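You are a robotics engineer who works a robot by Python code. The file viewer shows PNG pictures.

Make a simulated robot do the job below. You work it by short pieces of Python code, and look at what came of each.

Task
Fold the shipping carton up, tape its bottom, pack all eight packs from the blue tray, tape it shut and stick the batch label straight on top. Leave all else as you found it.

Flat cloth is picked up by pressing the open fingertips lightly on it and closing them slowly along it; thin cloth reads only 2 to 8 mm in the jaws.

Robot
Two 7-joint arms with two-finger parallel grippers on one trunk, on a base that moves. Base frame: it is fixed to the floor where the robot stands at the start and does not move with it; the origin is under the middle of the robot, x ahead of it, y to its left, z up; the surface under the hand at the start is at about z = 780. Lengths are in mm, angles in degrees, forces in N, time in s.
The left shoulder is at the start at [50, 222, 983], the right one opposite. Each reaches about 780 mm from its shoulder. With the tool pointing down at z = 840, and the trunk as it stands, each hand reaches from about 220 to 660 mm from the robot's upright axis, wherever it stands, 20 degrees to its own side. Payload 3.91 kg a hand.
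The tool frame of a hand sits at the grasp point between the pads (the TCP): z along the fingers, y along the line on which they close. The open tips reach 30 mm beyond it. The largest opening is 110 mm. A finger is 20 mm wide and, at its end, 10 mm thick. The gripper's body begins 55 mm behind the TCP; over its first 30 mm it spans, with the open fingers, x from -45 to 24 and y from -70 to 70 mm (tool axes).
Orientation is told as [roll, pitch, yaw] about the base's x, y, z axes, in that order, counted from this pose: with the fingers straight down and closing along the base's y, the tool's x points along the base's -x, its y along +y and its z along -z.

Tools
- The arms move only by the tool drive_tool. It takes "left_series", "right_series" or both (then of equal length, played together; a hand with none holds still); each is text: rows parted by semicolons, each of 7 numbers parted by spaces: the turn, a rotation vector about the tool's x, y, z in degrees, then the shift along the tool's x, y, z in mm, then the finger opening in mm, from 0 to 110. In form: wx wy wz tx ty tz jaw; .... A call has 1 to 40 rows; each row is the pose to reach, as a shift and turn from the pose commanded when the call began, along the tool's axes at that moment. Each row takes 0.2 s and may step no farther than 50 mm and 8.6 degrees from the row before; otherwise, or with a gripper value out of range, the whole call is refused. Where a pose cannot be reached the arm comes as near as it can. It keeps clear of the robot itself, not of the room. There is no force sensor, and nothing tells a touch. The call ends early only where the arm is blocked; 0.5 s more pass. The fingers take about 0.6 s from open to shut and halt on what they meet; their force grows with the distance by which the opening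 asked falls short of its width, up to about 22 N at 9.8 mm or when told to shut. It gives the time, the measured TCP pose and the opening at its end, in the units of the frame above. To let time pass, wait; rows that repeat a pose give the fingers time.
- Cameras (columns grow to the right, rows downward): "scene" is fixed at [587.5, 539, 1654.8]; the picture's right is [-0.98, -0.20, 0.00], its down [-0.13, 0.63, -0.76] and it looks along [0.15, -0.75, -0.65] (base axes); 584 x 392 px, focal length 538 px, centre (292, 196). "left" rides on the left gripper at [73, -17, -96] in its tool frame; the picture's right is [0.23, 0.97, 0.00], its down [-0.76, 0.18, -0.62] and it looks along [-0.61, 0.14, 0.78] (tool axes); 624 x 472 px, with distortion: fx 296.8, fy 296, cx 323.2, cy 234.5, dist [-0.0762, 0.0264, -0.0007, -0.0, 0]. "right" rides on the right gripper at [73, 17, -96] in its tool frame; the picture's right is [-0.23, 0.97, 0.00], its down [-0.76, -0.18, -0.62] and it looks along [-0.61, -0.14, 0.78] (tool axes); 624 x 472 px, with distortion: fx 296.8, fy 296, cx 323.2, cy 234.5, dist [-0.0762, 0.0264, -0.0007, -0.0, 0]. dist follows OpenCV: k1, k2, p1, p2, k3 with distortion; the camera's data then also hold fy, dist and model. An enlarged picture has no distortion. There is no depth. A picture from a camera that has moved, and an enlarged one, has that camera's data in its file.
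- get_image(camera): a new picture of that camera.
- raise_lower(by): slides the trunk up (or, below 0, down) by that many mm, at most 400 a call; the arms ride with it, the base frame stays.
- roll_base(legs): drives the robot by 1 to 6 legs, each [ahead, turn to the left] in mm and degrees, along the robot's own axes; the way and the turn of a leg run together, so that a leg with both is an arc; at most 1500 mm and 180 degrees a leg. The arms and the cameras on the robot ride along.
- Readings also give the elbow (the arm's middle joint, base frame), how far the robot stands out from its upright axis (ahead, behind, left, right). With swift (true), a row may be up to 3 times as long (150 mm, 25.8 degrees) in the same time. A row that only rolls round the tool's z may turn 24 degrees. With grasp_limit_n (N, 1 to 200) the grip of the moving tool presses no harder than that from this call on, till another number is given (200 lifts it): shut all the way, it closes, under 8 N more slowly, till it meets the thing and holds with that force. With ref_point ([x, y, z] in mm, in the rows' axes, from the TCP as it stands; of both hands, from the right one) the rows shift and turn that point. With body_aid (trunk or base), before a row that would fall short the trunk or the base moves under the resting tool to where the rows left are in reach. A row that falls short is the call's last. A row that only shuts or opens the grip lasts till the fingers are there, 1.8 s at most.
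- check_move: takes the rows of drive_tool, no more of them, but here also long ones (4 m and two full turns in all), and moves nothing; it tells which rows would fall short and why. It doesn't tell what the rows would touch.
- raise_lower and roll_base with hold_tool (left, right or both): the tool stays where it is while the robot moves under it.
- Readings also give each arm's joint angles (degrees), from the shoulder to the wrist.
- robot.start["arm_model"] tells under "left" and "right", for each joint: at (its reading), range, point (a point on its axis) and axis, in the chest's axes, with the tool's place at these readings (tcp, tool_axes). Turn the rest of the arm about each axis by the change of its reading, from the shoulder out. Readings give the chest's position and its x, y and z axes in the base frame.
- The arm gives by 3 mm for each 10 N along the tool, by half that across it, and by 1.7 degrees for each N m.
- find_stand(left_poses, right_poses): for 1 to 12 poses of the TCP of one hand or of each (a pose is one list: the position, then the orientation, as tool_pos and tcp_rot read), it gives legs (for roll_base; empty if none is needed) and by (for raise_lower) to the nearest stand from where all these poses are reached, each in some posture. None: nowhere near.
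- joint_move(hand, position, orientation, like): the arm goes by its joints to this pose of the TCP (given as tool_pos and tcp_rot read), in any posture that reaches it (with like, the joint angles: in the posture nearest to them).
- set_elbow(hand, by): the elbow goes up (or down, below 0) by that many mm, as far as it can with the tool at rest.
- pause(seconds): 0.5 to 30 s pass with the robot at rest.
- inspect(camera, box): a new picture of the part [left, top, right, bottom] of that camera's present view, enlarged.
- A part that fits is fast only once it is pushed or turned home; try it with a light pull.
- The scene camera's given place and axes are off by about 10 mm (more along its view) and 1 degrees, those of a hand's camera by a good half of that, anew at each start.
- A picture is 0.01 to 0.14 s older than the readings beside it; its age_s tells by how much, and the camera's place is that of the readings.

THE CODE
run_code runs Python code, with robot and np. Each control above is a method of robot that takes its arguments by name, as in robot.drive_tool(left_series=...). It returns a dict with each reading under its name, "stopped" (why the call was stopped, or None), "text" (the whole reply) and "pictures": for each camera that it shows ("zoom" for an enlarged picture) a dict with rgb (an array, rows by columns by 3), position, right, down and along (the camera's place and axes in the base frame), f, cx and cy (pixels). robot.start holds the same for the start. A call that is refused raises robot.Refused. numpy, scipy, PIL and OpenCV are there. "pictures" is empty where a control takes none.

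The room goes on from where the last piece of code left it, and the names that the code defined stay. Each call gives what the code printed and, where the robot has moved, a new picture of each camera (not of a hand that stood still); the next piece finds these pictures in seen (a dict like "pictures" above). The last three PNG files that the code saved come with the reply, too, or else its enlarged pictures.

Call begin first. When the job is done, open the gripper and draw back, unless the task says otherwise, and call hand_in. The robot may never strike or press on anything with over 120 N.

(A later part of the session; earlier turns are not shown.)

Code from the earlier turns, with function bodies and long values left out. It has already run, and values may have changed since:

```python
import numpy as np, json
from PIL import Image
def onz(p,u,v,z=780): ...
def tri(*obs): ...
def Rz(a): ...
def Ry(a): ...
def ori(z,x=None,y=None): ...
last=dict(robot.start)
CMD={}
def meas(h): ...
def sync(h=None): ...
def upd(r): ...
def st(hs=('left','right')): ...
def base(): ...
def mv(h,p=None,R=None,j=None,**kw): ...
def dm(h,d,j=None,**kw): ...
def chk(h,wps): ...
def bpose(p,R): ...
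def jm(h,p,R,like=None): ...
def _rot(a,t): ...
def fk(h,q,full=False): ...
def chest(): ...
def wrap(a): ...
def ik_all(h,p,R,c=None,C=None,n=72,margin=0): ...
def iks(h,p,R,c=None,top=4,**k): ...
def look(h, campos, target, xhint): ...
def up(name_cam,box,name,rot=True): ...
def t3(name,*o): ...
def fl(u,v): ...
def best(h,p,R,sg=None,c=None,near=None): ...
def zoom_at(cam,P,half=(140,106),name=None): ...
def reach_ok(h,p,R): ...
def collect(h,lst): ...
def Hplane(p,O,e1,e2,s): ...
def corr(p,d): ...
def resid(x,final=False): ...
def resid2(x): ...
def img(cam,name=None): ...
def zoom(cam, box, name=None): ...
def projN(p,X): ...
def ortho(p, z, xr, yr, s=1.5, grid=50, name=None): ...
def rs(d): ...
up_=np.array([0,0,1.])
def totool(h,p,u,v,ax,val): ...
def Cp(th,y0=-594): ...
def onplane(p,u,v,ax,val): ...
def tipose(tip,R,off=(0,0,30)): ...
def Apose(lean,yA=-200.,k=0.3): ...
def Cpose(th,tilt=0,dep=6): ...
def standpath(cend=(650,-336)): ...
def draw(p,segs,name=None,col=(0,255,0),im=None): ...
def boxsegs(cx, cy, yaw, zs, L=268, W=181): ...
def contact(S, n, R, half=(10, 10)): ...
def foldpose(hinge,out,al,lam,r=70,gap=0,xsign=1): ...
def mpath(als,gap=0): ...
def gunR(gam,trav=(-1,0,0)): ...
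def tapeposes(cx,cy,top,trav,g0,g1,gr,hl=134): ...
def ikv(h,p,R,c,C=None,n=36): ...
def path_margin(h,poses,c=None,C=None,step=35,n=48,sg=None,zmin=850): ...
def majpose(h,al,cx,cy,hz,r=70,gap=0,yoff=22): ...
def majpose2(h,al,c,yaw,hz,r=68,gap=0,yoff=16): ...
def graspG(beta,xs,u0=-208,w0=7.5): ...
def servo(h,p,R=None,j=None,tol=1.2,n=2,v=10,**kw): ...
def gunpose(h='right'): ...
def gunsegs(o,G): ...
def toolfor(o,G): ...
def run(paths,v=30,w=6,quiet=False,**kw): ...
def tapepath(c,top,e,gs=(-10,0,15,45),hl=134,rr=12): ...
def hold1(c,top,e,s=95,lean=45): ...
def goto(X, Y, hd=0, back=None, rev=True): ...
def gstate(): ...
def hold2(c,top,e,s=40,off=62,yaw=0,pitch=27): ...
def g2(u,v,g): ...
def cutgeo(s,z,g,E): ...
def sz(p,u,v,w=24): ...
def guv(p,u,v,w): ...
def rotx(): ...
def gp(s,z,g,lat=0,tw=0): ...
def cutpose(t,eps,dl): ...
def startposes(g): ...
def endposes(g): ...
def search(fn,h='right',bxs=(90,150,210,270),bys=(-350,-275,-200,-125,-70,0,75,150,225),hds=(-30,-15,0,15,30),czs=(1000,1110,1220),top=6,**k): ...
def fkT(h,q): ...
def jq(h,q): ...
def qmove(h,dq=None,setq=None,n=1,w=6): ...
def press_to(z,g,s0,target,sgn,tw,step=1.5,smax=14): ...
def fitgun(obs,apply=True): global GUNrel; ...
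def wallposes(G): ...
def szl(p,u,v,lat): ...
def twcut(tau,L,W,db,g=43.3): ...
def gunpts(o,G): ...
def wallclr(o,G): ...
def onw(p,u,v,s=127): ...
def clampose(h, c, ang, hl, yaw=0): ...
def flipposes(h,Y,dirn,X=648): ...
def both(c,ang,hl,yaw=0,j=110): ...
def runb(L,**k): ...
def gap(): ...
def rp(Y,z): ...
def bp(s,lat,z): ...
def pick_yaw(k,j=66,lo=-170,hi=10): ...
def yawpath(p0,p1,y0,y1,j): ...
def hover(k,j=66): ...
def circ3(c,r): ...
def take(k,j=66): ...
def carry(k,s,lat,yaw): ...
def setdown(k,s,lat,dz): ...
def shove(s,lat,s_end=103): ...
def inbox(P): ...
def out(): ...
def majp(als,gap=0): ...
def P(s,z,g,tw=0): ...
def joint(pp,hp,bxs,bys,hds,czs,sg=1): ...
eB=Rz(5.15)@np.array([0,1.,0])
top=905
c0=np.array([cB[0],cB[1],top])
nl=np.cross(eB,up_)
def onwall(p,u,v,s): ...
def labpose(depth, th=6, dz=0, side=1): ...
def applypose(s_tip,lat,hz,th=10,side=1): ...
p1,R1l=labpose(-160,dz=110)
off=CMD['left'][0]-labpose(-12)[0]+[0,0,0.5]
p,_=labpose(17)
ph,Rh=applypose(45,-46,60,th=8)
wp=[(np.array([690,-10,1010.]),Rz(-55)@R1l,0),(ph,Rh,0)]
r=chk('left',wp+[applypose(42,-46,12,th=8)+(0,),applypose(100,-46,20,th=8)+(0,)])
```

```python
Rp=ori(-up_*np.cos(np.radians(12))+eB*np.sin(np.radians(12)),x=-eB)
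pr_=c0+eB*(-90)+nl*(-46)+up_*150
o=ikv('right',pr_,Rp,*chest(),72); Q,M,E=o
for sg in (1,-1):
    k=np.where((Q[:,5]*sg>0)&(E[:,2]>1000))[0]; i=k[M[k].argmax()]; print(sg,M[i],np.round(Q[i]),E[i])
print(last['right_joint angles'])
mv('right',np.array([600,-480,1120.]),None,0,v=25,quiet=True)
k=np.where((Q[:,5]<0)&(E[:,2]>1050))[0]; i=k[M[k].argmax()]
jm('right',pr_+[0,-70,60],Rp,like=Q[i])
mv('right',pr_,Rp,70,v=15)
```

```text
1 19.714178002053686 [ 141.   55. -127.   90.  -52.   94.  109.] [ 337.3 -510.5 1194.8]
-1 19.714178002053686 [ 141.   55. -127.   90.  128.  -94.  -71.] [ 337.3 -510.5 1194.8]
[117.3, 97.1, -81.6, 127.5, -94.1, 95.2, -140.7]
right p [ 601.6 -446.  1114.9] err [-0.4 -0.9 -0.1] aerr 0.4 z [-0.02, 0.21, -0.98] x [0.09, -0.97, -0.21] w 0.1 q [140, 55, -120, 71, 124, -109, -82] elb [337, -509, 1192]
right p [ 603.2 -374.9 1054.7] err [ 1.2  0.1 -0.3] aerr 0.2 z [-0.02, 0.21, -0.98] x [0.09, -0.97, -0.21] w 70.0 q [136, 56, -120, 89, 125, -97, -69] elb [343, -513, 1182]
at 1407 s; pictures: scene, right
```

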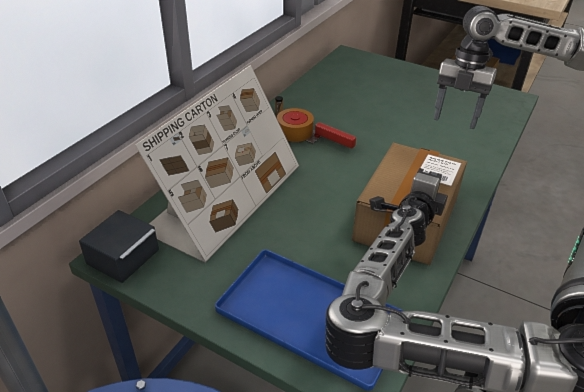

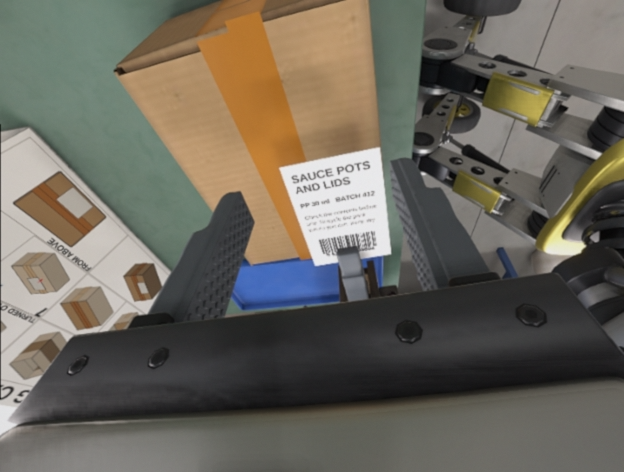

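```python
pa1,Ra=applypose(49,-45,34,th=10)
run({'left':[(applypose(52,-45,60,th=10)[0],Ra,0),(pa1,Ra,0)]},v=5,w=2)
pR=zoom('right',[100,0,440,290],'z.png'); ps=zoom('scene',[345,130,485,270],'z2.png')
```

```text
left p [ 587.8 -208.4  941.6] err [-0.1 -1.3 -2.6] aerr 0.2 z [0.09, -0.98, -0.17] x [1.0, 0.09, 0.0] w 0.1 q [83, 24, -99, 108, 8, -4, -16] elb [543, 264, 1022]
at 1409 s; pictures: scene, left, z.png, z2.png
```

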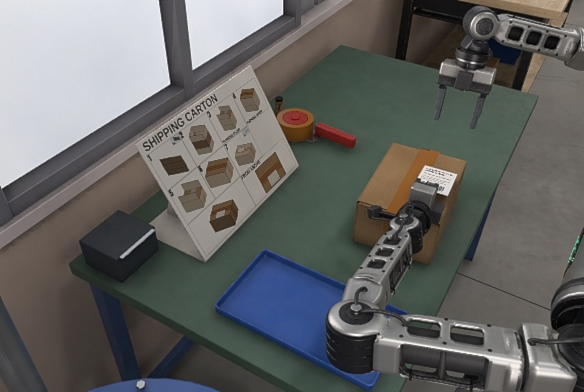

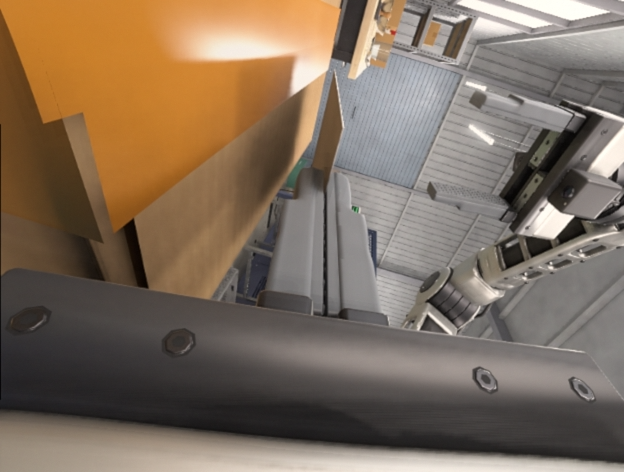

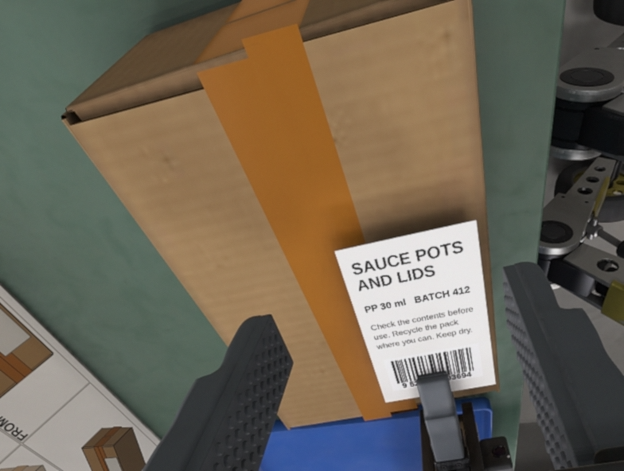

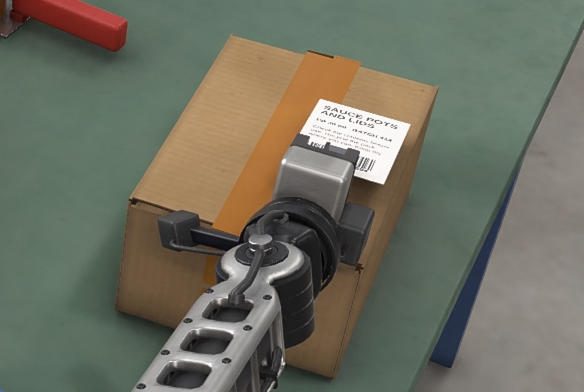

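```python
def bf(X): r=np.array(X)-c0; return np.round([r@eB,r@nl,r[2]],1)
A_={}
for nm,a_,b_ in [('far inner',(335,251),(320,99)),('far outer',(476,221),(411,124)),('near outer',(494,388),(384,185)),('box NR',(470,2),(437,87)),('box FR',(66,122),(233,36))]:
    r=tri((pR,*a_),(ps,*b_)); A_[nm]=bf(r[0]); print(nm,A_[nm],r[1])
print('near inner',bf(onz(pR,386,403,top+A_['near outer'][2])))
for uv in [(298,26),(360,243),(198,73),(364,420),(288,428),(482,150)]: print(uv,bf(onz(pR,*uv,905)))
for uv in [(360,62),(306,52),(214,223),(132,201),(360,264)]: print('S',uv,bf(onz(ps,*uv,905)))
m,R=meas('left'); print('tip',bf(m+R[:,2]*30),'bar front',bf(m-R[:,2]*55))
```

```text
far inner [-43.8  -9.5  13.4] [0.5, 0.5]
far outer [-43.5 -86.3  13.4] [0.3, 0.3]
near outer [ 72.8 -86.1  34.5] [1.3, 1.3]
box NR [-130.4  -93.5   -2.9] [0.1, 0.1]
box FR [-128.5   91.7   -3.9] [1.5, 1.5]
near inner [70.1 -9.3 34.5]
(298, 26) [-138.9  -24.8    0. ]
(360, 243) [-36.9 -20.9   0. ]
(198, 73) [-133.3   22.7    0. ]
(364, 420) [133.5  25.3   0. ]
(288, 428) [127.5  93.    0. ]
(482, 150) [-72.8 -93.4   0. ]
S (360, 62) [-133.   -24.4    0. ]
S (306, 52) [-126.5   22.7    0. ]
S (214, 223) [133.7  23.6   0. ]
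S (132, 201) [137.5  89.6   0. ]
S (360, 264) [129.1 -89.5   0. ]
tip [ 47.7 -45.2  31.4] bar front [131.4 -45.2  46.2]
at 1409 s; pictures: none, as the robot has not moved
```

```python
pl=img('left')
for nm,uv,z in [('flap end a',(134,219),904),('flap end b',(147,286),904),('wall a',(101,243),900),('wall b',(107,280),900),('tape corner',(113,231),906),('tape tab',(103,241),901)]: print(nm,bf(onz(pl,*uv,z)))
print(bf(pl['position']))
```

```text
flap end a [123.9 -21.7  -1. ]
flap end b [124.3 -43.2  -1. ]
wall a [129.7 -25.5  -5. ]
wall b [131.1 -35.6  -5. ]
tape corner [131.8 -18.5   1. ]
tape tab [130.  -24.3  -4. ]
[167.9  22.4  38.8]
at 1409 s; pictures: none, as the robot has not moved
```

```python
run({'left':[(applypose(46.5,-42.5,27,th=10)[0],Ra,0)]},v=2,quiet=True)
m,R=meas('left'); print('tip',bf(m+R[:,2]*30))
z1=zoom('left',[240,30,400,220])['rgb'][:,100:520]
run({'left':[(applypose(46.5,-42.5,21,th=10)[0],Ra,0)]},v=2)
m,R=meas('left'); print('tip',bf(m+R[:,2]*30))
z2=zoom('left',[240,30,400,220])['rgb'][:,100:520]
Image.fromarray(np.hstack([z1,z2])).save('z3.png')
pR=zoom('right',[100,0,440,290],'z.png'); ps=zoom('scene',[345,130,485,270],'z2.png')
```

```text
tip [ 46.5 -41.9  24.9]
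left p [ 591.  -209.6  929.2] err [ 0.3 -0.2 -2. ] aerr 0.1 z [0.09, -0.98, -0.17] x [1.0, 0.09, 0.0] w 0.1 q [81, 24, -98, 106, 6, -3, -17] elb [542, 261, 1014]
tip [ 46.3 -42.2  19. ]
at 1411 s; pictures: scene, left, z3.png, z.png, z2.png
```

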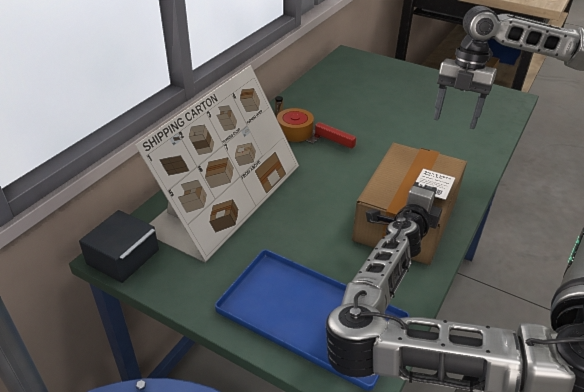

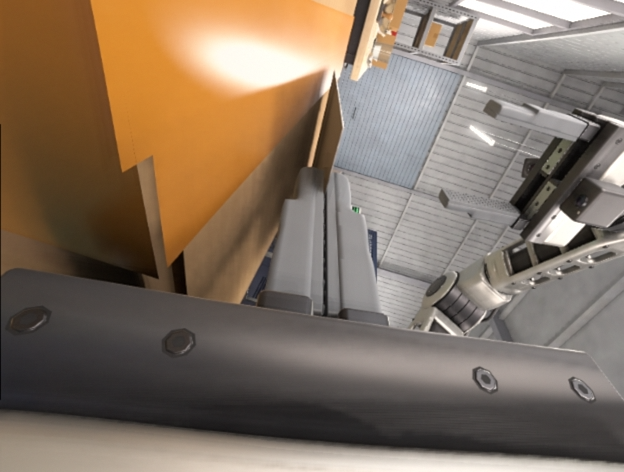

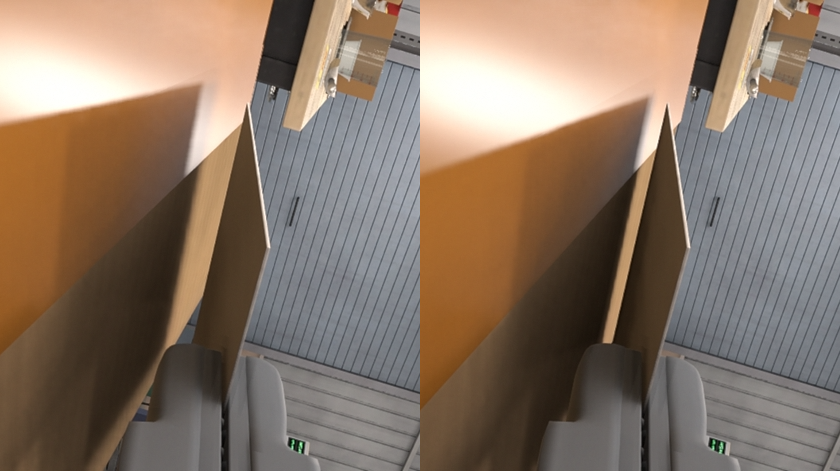

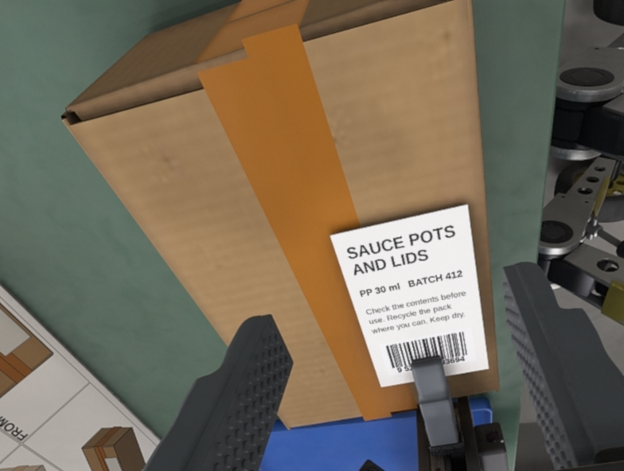

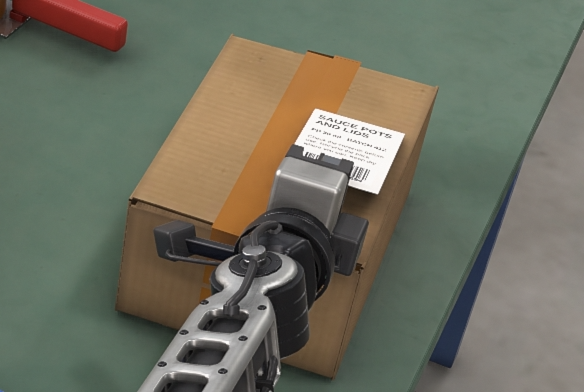

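```python
run({'left':[(applypose(46.5,-42.5,18,th=10)[0],Ra,0)]},v=2,quiet=True)
m,R=meas('left'); print('tip',bf(m+R[:,2]*30))
z1=zoom('left',[240,30,400,220])['rgb'][:,100:520]
def pin(s,lat,hz,j=30): return (contact(c0+eB*s+nl*lat+up_*hz,-up_,Rp,(10,0)),Rp,j)
r=chk('right',[pin(-34,-45,20),pin(-34,-45,-3)])
run({'right':[pin(-34,-45,20)]},v=15,quiet=True)
run({'right':[pin(-34,-45,5)]},v=3)
z2=zoom('left',[240,30,400,220])['rgb'][:,100:520]
Image.fromarray(np.hstack([z1,z2])).save('z3.png')
```

```text
tip [ 47.  -41.9  16.9]
every row is in reach
right p [ 598.2 -324.9  940.9] err [-0.4  0.5 -0.5] aerr 0.2 z [-0.02, 0.21, -0.98] x [0.09, -0.97, -0.21] w 30.1 q [127, 57, -125, 104, 119, -77, -61] elb [358, -518, 1153]
at 1416 s; pictures: scene, right, left, z3.png
```

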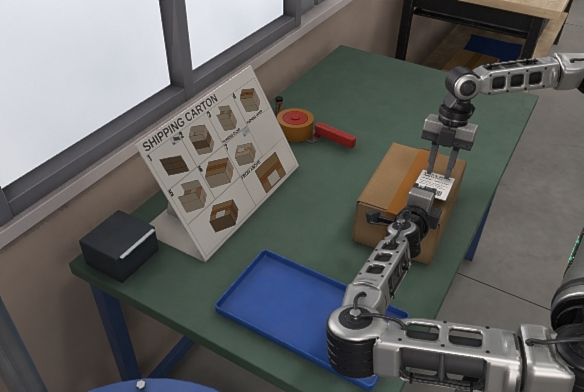

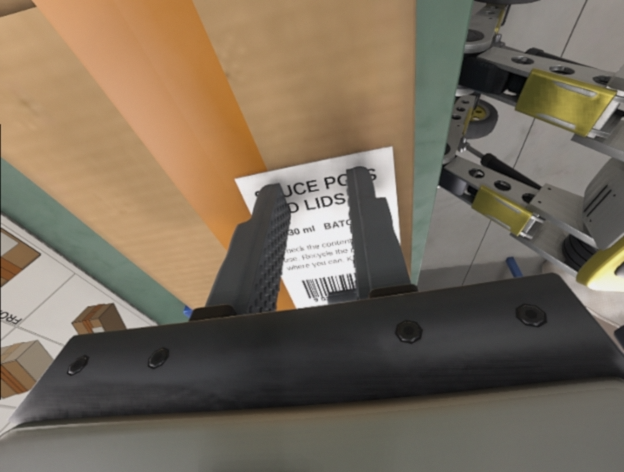

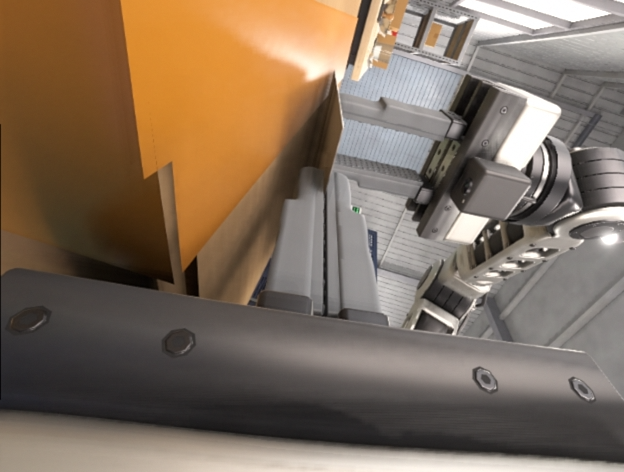

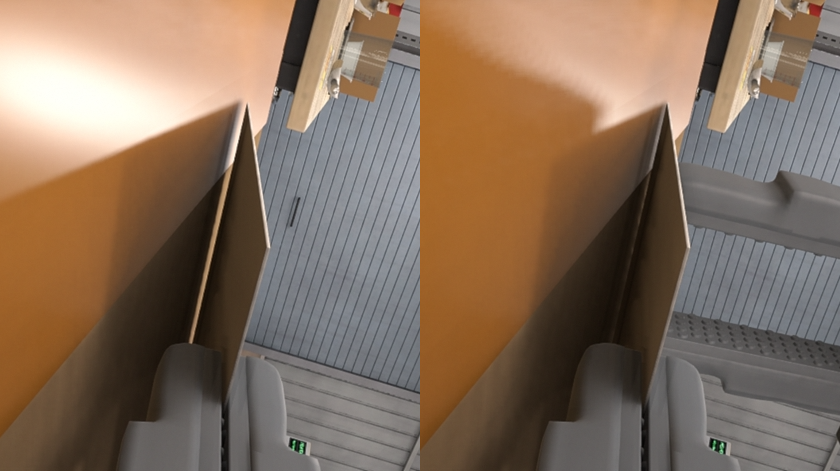

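```python
run({'left':[(applypose(46.5,-42.5,17,th=10)[0],Ra,0)],'right':[pin(-34,-45,-1)]},v=2)
z1=zoom('left',[240,30,400,220])['rgb'][:,100:520]
run({'left':[(applypose(46.5,-42.5,18.5,th=10)[0],Ra,4),(applypose(46.5,-42.5,19,th=10)[0],Ra,7),(None,None,7)]},v=2)
z2=zoom('left',[240,30,400,220])['rgb'][:,100:520]
Image.fromarray(np.hstack([z1,z2])).save('z3.png')
zoom('right',[200,110,440,330],'z.png')
```

```text
left p [ 590.2 -210.2  924.7] err [-0.4 -0.9 -2.5] aerr 0.2 z [0.09, -0.98, -0.17] x [1.0, 0.09, -0.0] w 0.1 q [80, 24, -98, 106, 6, -3, -18] elb [542, 259, 1007]
right p [ 598.  -326.1  935.6] err [-0.6 -0.7  0.2] aerr 0.3 z [-0.02, 0.21, -0.98] x [0.09, -0.97, -0.21] w 29.5 q [124, 58, -121, 104, 117, -78, -60] elb [360, -519, 1146]
left p [ 589.8 -209.8  927.6] err [-0.9 -0.4 -1.6] aerr 0.3 z [0.09, -0.98, -0.18] x [1.0, 0.09, -0.0] w 8.2 q [81, 24, -99, 106, 6, -3, -17] elb [541, 258, 1012]
at 1418 s; pictures: scene, right, left, z3.png, z.png
```

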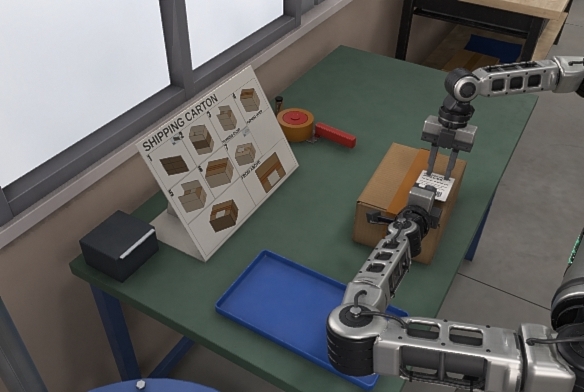

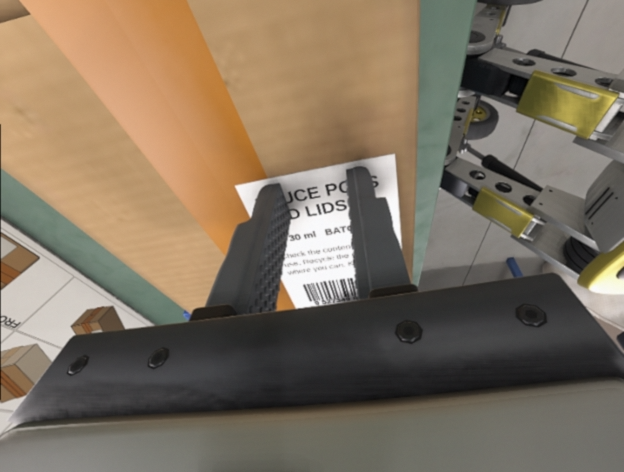

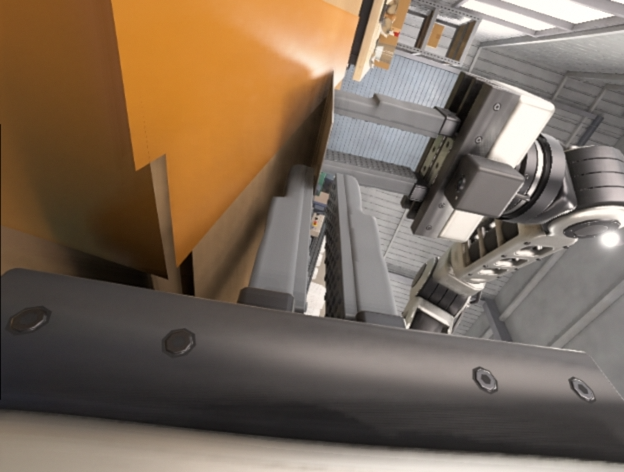

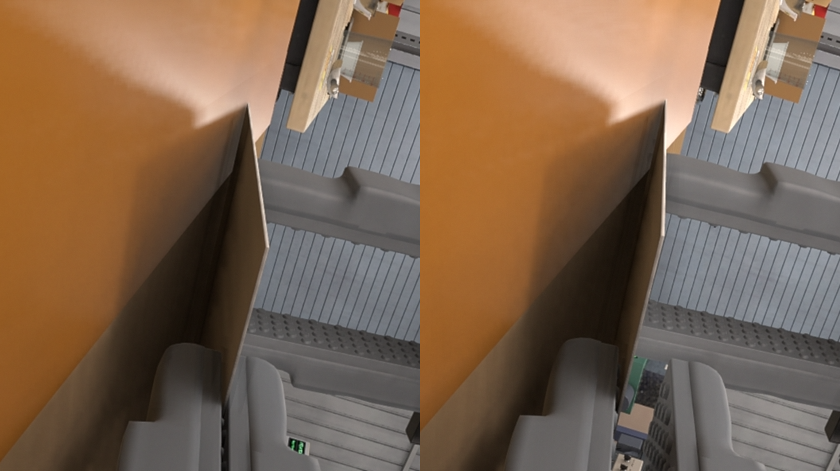

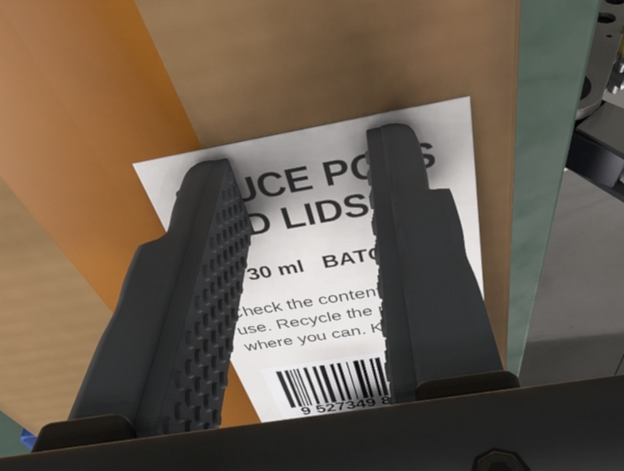

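```python
run({'right':[pin(-34,-45,-3.5)]},v=2)
run({'left':[(applypose(60,-42.5,18,th=10)[0],Ra,7)]},v=2,quiet=True)
z1=zoom('left',[240,30,400,220])['rgb'][:,100:520]
run({'left':[(applypose(80,-42.5,18,th=10)[0],Ra,7)]},v=2)
z2=zoom('left',[240,30,400,220])['rgb'][:,100:520]
Image.fromarray(np.hstack([z1,z2])).save('z3.png')
zoom('right',[200,110,440,330],'z.png'); st('right')
```

```text
right p [ 598.1 -326.1  935.3] err [-0.5 -0.7  2.4] aerr 0.2 z [-0.02, 0.21, -0.98] x [0.09, -0.97, -0.21] w 30.0 q [124, 58, -121, 104, 117, -78, -60] elb [360, -519, 1146]
left p [ 588.1 -176.2  927.9] err [ 0.5 -0.2 -0.3] aerr 0.3 z [0.09, -0.98, -0.18] x [1.0, 0.09, -0.0] w 8.2 q [81, 30, -99, 110, 6, -1, -18] elb [531, 293, 1016]
right p [ 598.1 -326.2  935.3] err [-0.4 -0.8  2.4] aerr 0.3 z [-0.02, 0.21, -0.98] x [0.09, -0.97, -0.21] w 30.0 q [124, 58, -121, 104, 117, -78, -60] elb [360, -519, 1146]
at 1422 s; pictures: scene, left, z3.png, z.png
```

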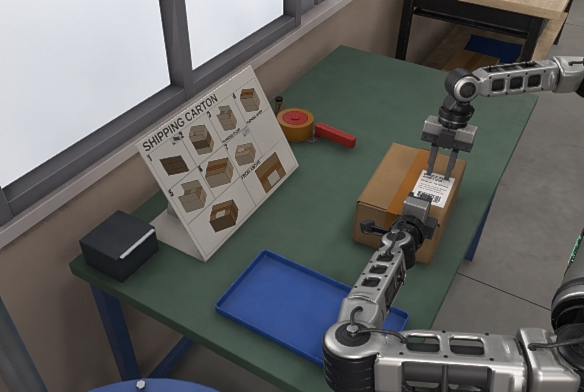

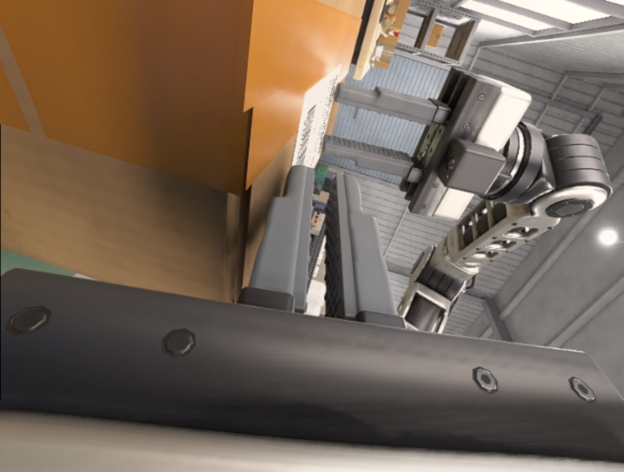

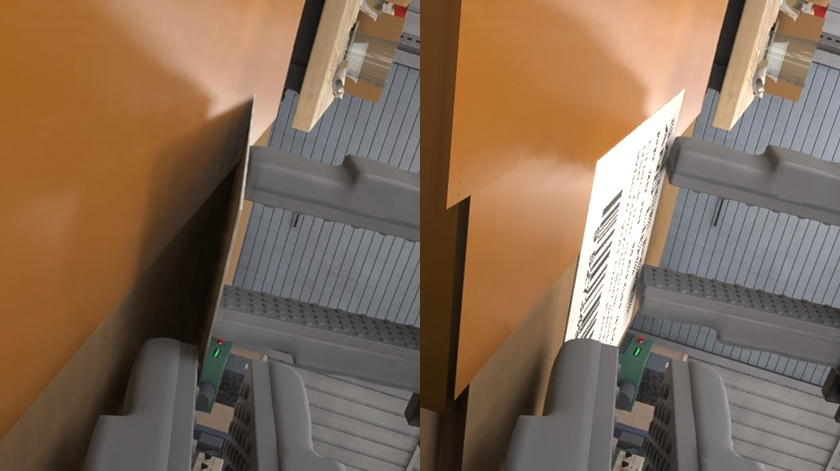

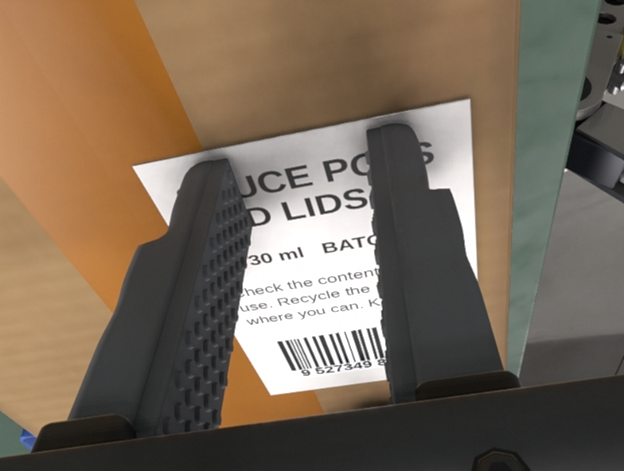

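```python
run({'left':[(applypose(150,-42.5,30,th=10)[0],Ra,7),(applypose(200,-30,90,th=10)[0],Ra,40)]},v=15,quiet=True)
run({'right':[pin(-34,-45,-6)]*4},v=2,quiet=True); print(meas('right')[0]-CMD['right'][0])
for j in (46,12):
    for s in ((-34,-11,12,35,57) if j==46 else (57,35,12,-11,-34)):
        run({'right':[(CMD['right'][0]+[0,0,13],Rp,None),pin(s,-45,7,j),pin(s,-45,7,j)]},v=12,quiet=True)
        run({'right':[pin(s,-45,-6,j)]*4},v=4,quiet=True); print(s,j,round((meas('right')[0]-CMD['right'][0])[2],1),end=' | ')
run({'right':[(CMD['right'][0]+[0,0,25],Rp,None),(pr_,Rp,80)]},v=15,quiet=True)
pR=zoom('right',[100,0,440,290],'z.png'); ps=zoom('scene',[345,130,485,270],'z2.png')
```

```text
[0.2 0.6 5.2]
-34 46 5.3 | -11 46 5.4 | 12 46 4.9 | 35 46 6.3 | 57 46 5.6 | 57 12 5.8 | 35 12 6.0 | 12 12 5.0 | -11 12 5.2 | -34 12 5.6 |
at 1456 s; pictures: scene, right, left, z.png, z2.png
```

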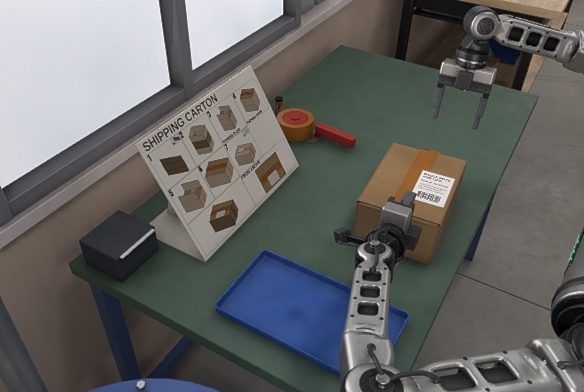

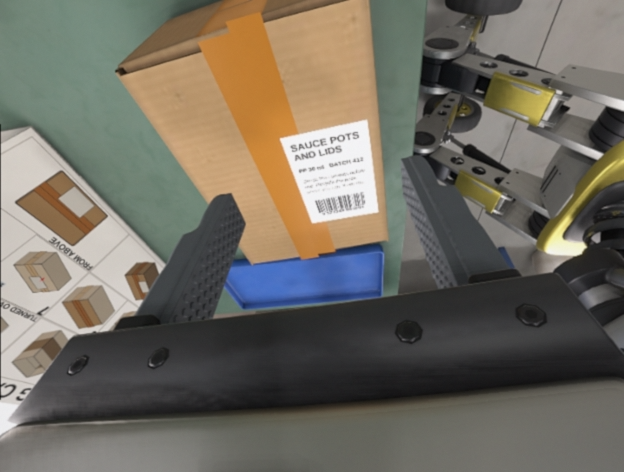

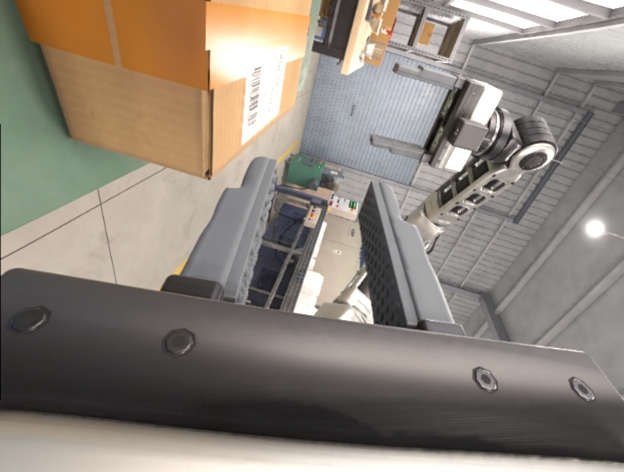

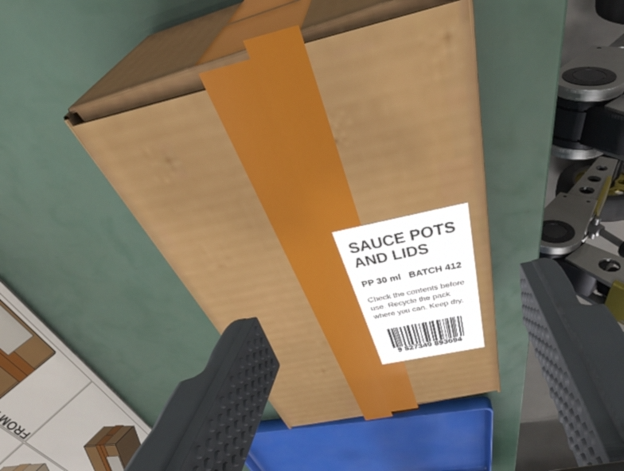

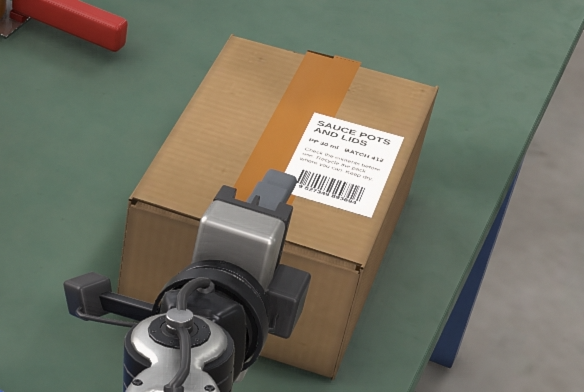

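```python
L4=[bf(onz(pR,*uv,905.5)) for uv in [(332,232),(468,203),(484,347),(382,364)]]; print(L4)
e1=[bf(onz(pR,*uv,905.5)) for uv in [(200,73),(366,419),(300,27),(416,406),(470,2),(499,388)]]; print(e1)
ang=lambda a,b: np.degrees(np.arctan2(b[1]-a[1],b[0]-a[0]))
print('label',ang(L4[0],L4[3]),ang(L4[1],L4[2]),'tape',ang(e1[0],e1[1]),ang(e1[2],e1[3]),'edge',ang(e1[4],e1[5]))
ref=pR
run({'right':[pin(20,-45,12,30)]},v=15,quiet=True); run({'right':[pin(20,-45,-2.5,30)]},v=3,quiet=True); print(meas('right')[0]-CMD['right'][0])
run({'right':[pin(10,-45,-2.5,30)]},v=2,quiet=True); print(meas('right')[0]-CMD['right'][0])
run({'right':[pin(10,-45,20,30),(pr_,Rp,80)]},v=12,quiet=True)
pR=zoom('right',[100,0,440,290],'z.png'); ps=zoom('scene',[345,130,485,270],'z2.png')
```

```text
[array([-48.1,  -7.6,   0.5]), array([-47.3, -83.6,   0.5]), array([ 67.1, -83.3,   0.5]), array([66.2, -7.3,  0.5])]
[array([-133.6,   21.7,    0.5]), array([132. ,  23.7,   0.5]), array([-138.9,  -25.5,    0.5]), array([124.8, -21.9,   0.5]), array([-131.4,  -93.1,    0.5]), array([118.4, -91.4,   0.5])]
label 0.15038227807159232 0.15025082563423514 tape 0.43143596843259696 0.7821463540566597 edge 0.38991721980321253
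[-0.3 -1.3  1.8]
[-0.4  1.8  2.1]
at 1464 s; pictures: scene, z.png, z2.png
```

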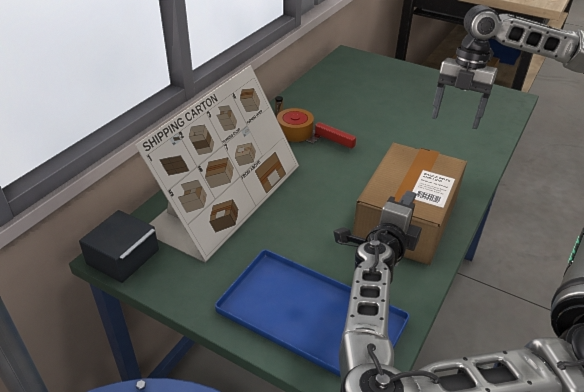

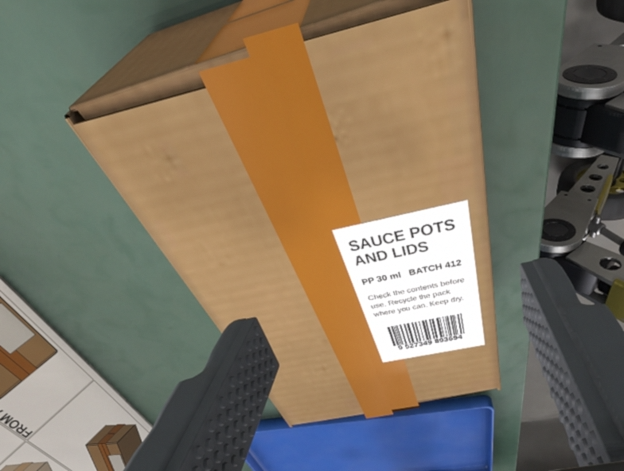

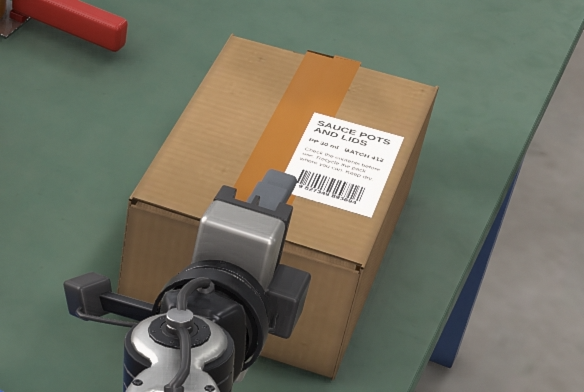

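```python
Rv=ori(-up_*np.cos(np.radians(25))+eB*np.sin(np.radians(25)),x=-eB)
w_=[(c0+eB*(-215)+nl*(-10)+up_*90,Rv,100)]
r=chk('right',w_)
if 'every row' in r['text']: run({'right':w_},v=20,quiet=True)
zoom('right',[150,40,500,330],'z.png')
wl=[(np.array([560,60,1040.]),Rz(25)@Ra,100),(np.array([520,250,1120.]),Rz(60)@Ry(20)@Ra,100)]
r=chk('left',wl)
if 'every row' in r['text']: run({'left':wl},v=25)
now=img('scene')['rgb']; s0=robot.start['pictures']['scene']['rgb']
Image.fromarray(np.hstack([s0,now])).save('z2.png')
```

```text
every row is in reach
left hand would fall short: row 1, 2 (row 1: joint 3, 4 at its end (1 is at the shoulder); short by 18.0 mm and 3.0 degrees; the last pose is in reach with the trunk moved by -50.0 mm; with body_aid the robot looks for a place from which the rows are in reach)
at 1466 s; pictures: scene, right, z.png, z2.png
```

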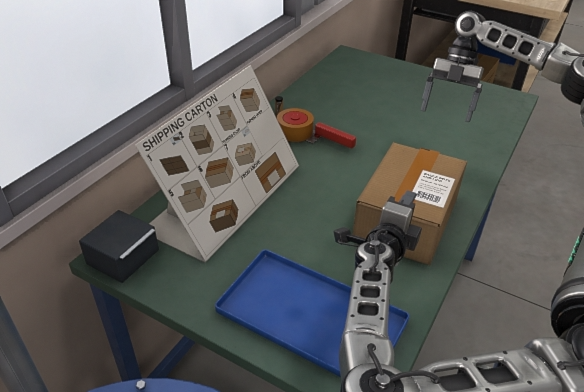

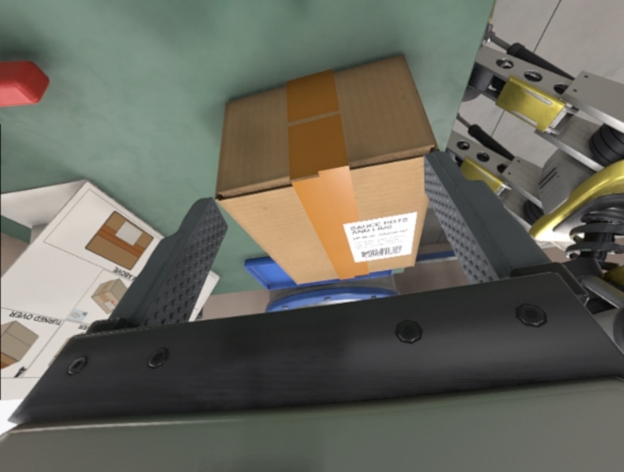

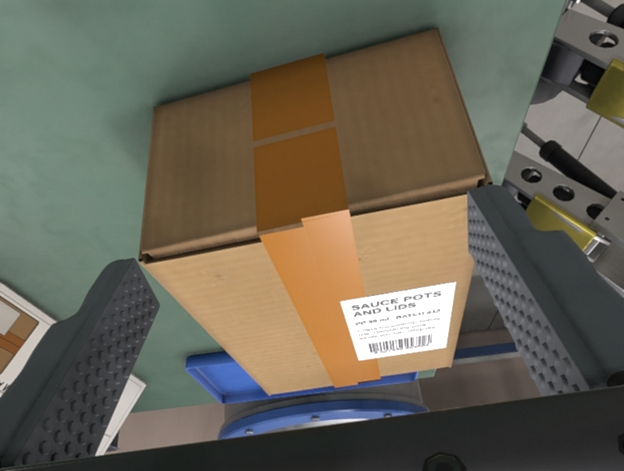

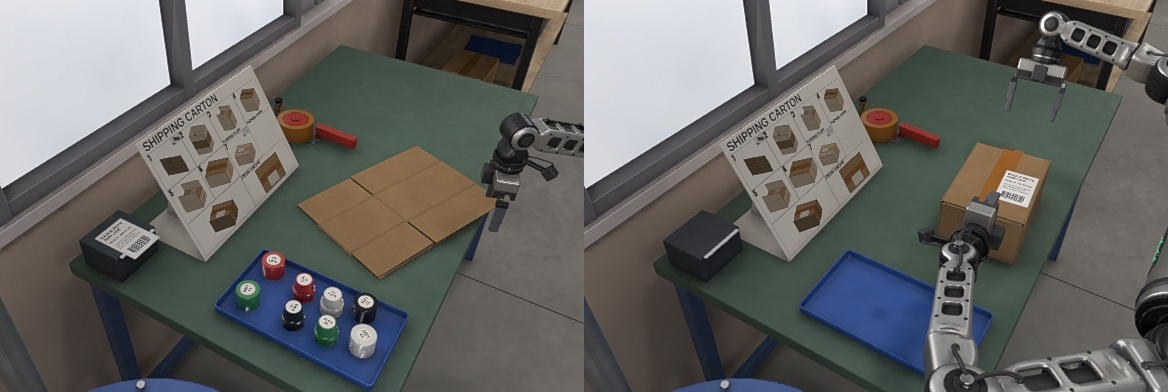

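```python
run({'left':[(None,None,100)]*3,'right':[(None,None,100)]*3},quiet=True)
r=upd(robot.raise_lower(by=110)); sync()
r=upd(robot.roll_base(legs=[[-220,0]])); sync(); base(); print(r['stopped'])
upd(robot.pause(seconds=15)); st()
zoom('scene',[335,125,485,275],'z2.png')
```

```text
base T [-25.1 -29.7] hd -3.8 chest [ -23.2  -26.9 1169.1] trunk [-411.0, 71.0] out [557.0, 293.0, 517.0, 561.0] t 1471.1
None
left p [ 372.1  -38.7 1110.4] err [-0.4 -0.   0. ] aerr 0.1 z [0.09, -0.98, -0.18] x [1.0, 0.09, -0.0] w 99.9 q [101, 54, -108, 122, 4, 14, -6] elb [240, 410, 1199]
right p [ 433.5 -480.  1106. ] err [-0.4 -0.  -0.1] aerr 0.1 z [-0.04, 0.42, -0.91] x [0.09, -0.9, -0.42] w 100.3 q [117, 56, -117, 54, 129, -101, -100] elb [160, -500, 1246]
at 1486 s; pictures: scene, right, left, z2.png
```

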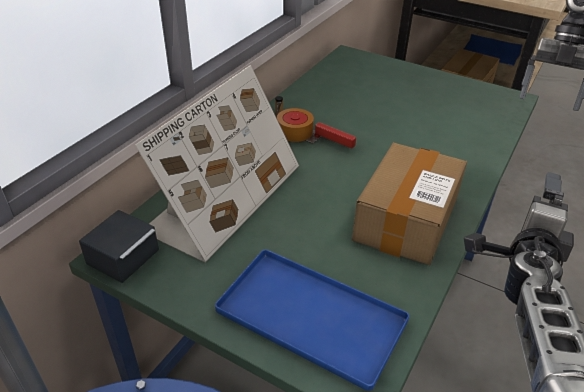

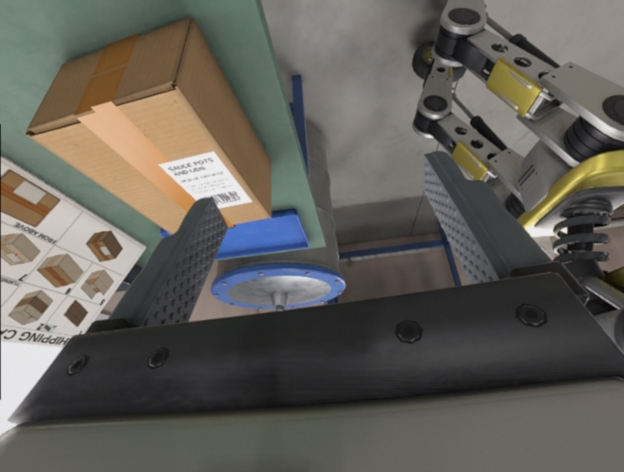

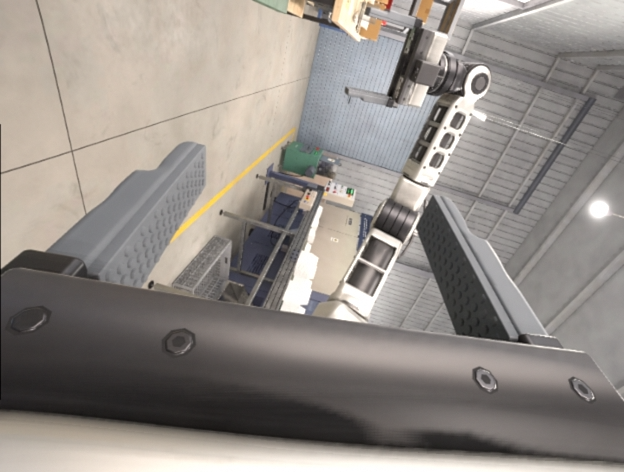

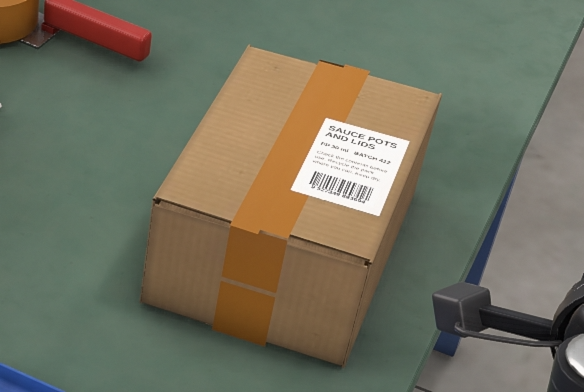

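Request:
hand_in()

```text
Handed in.
```

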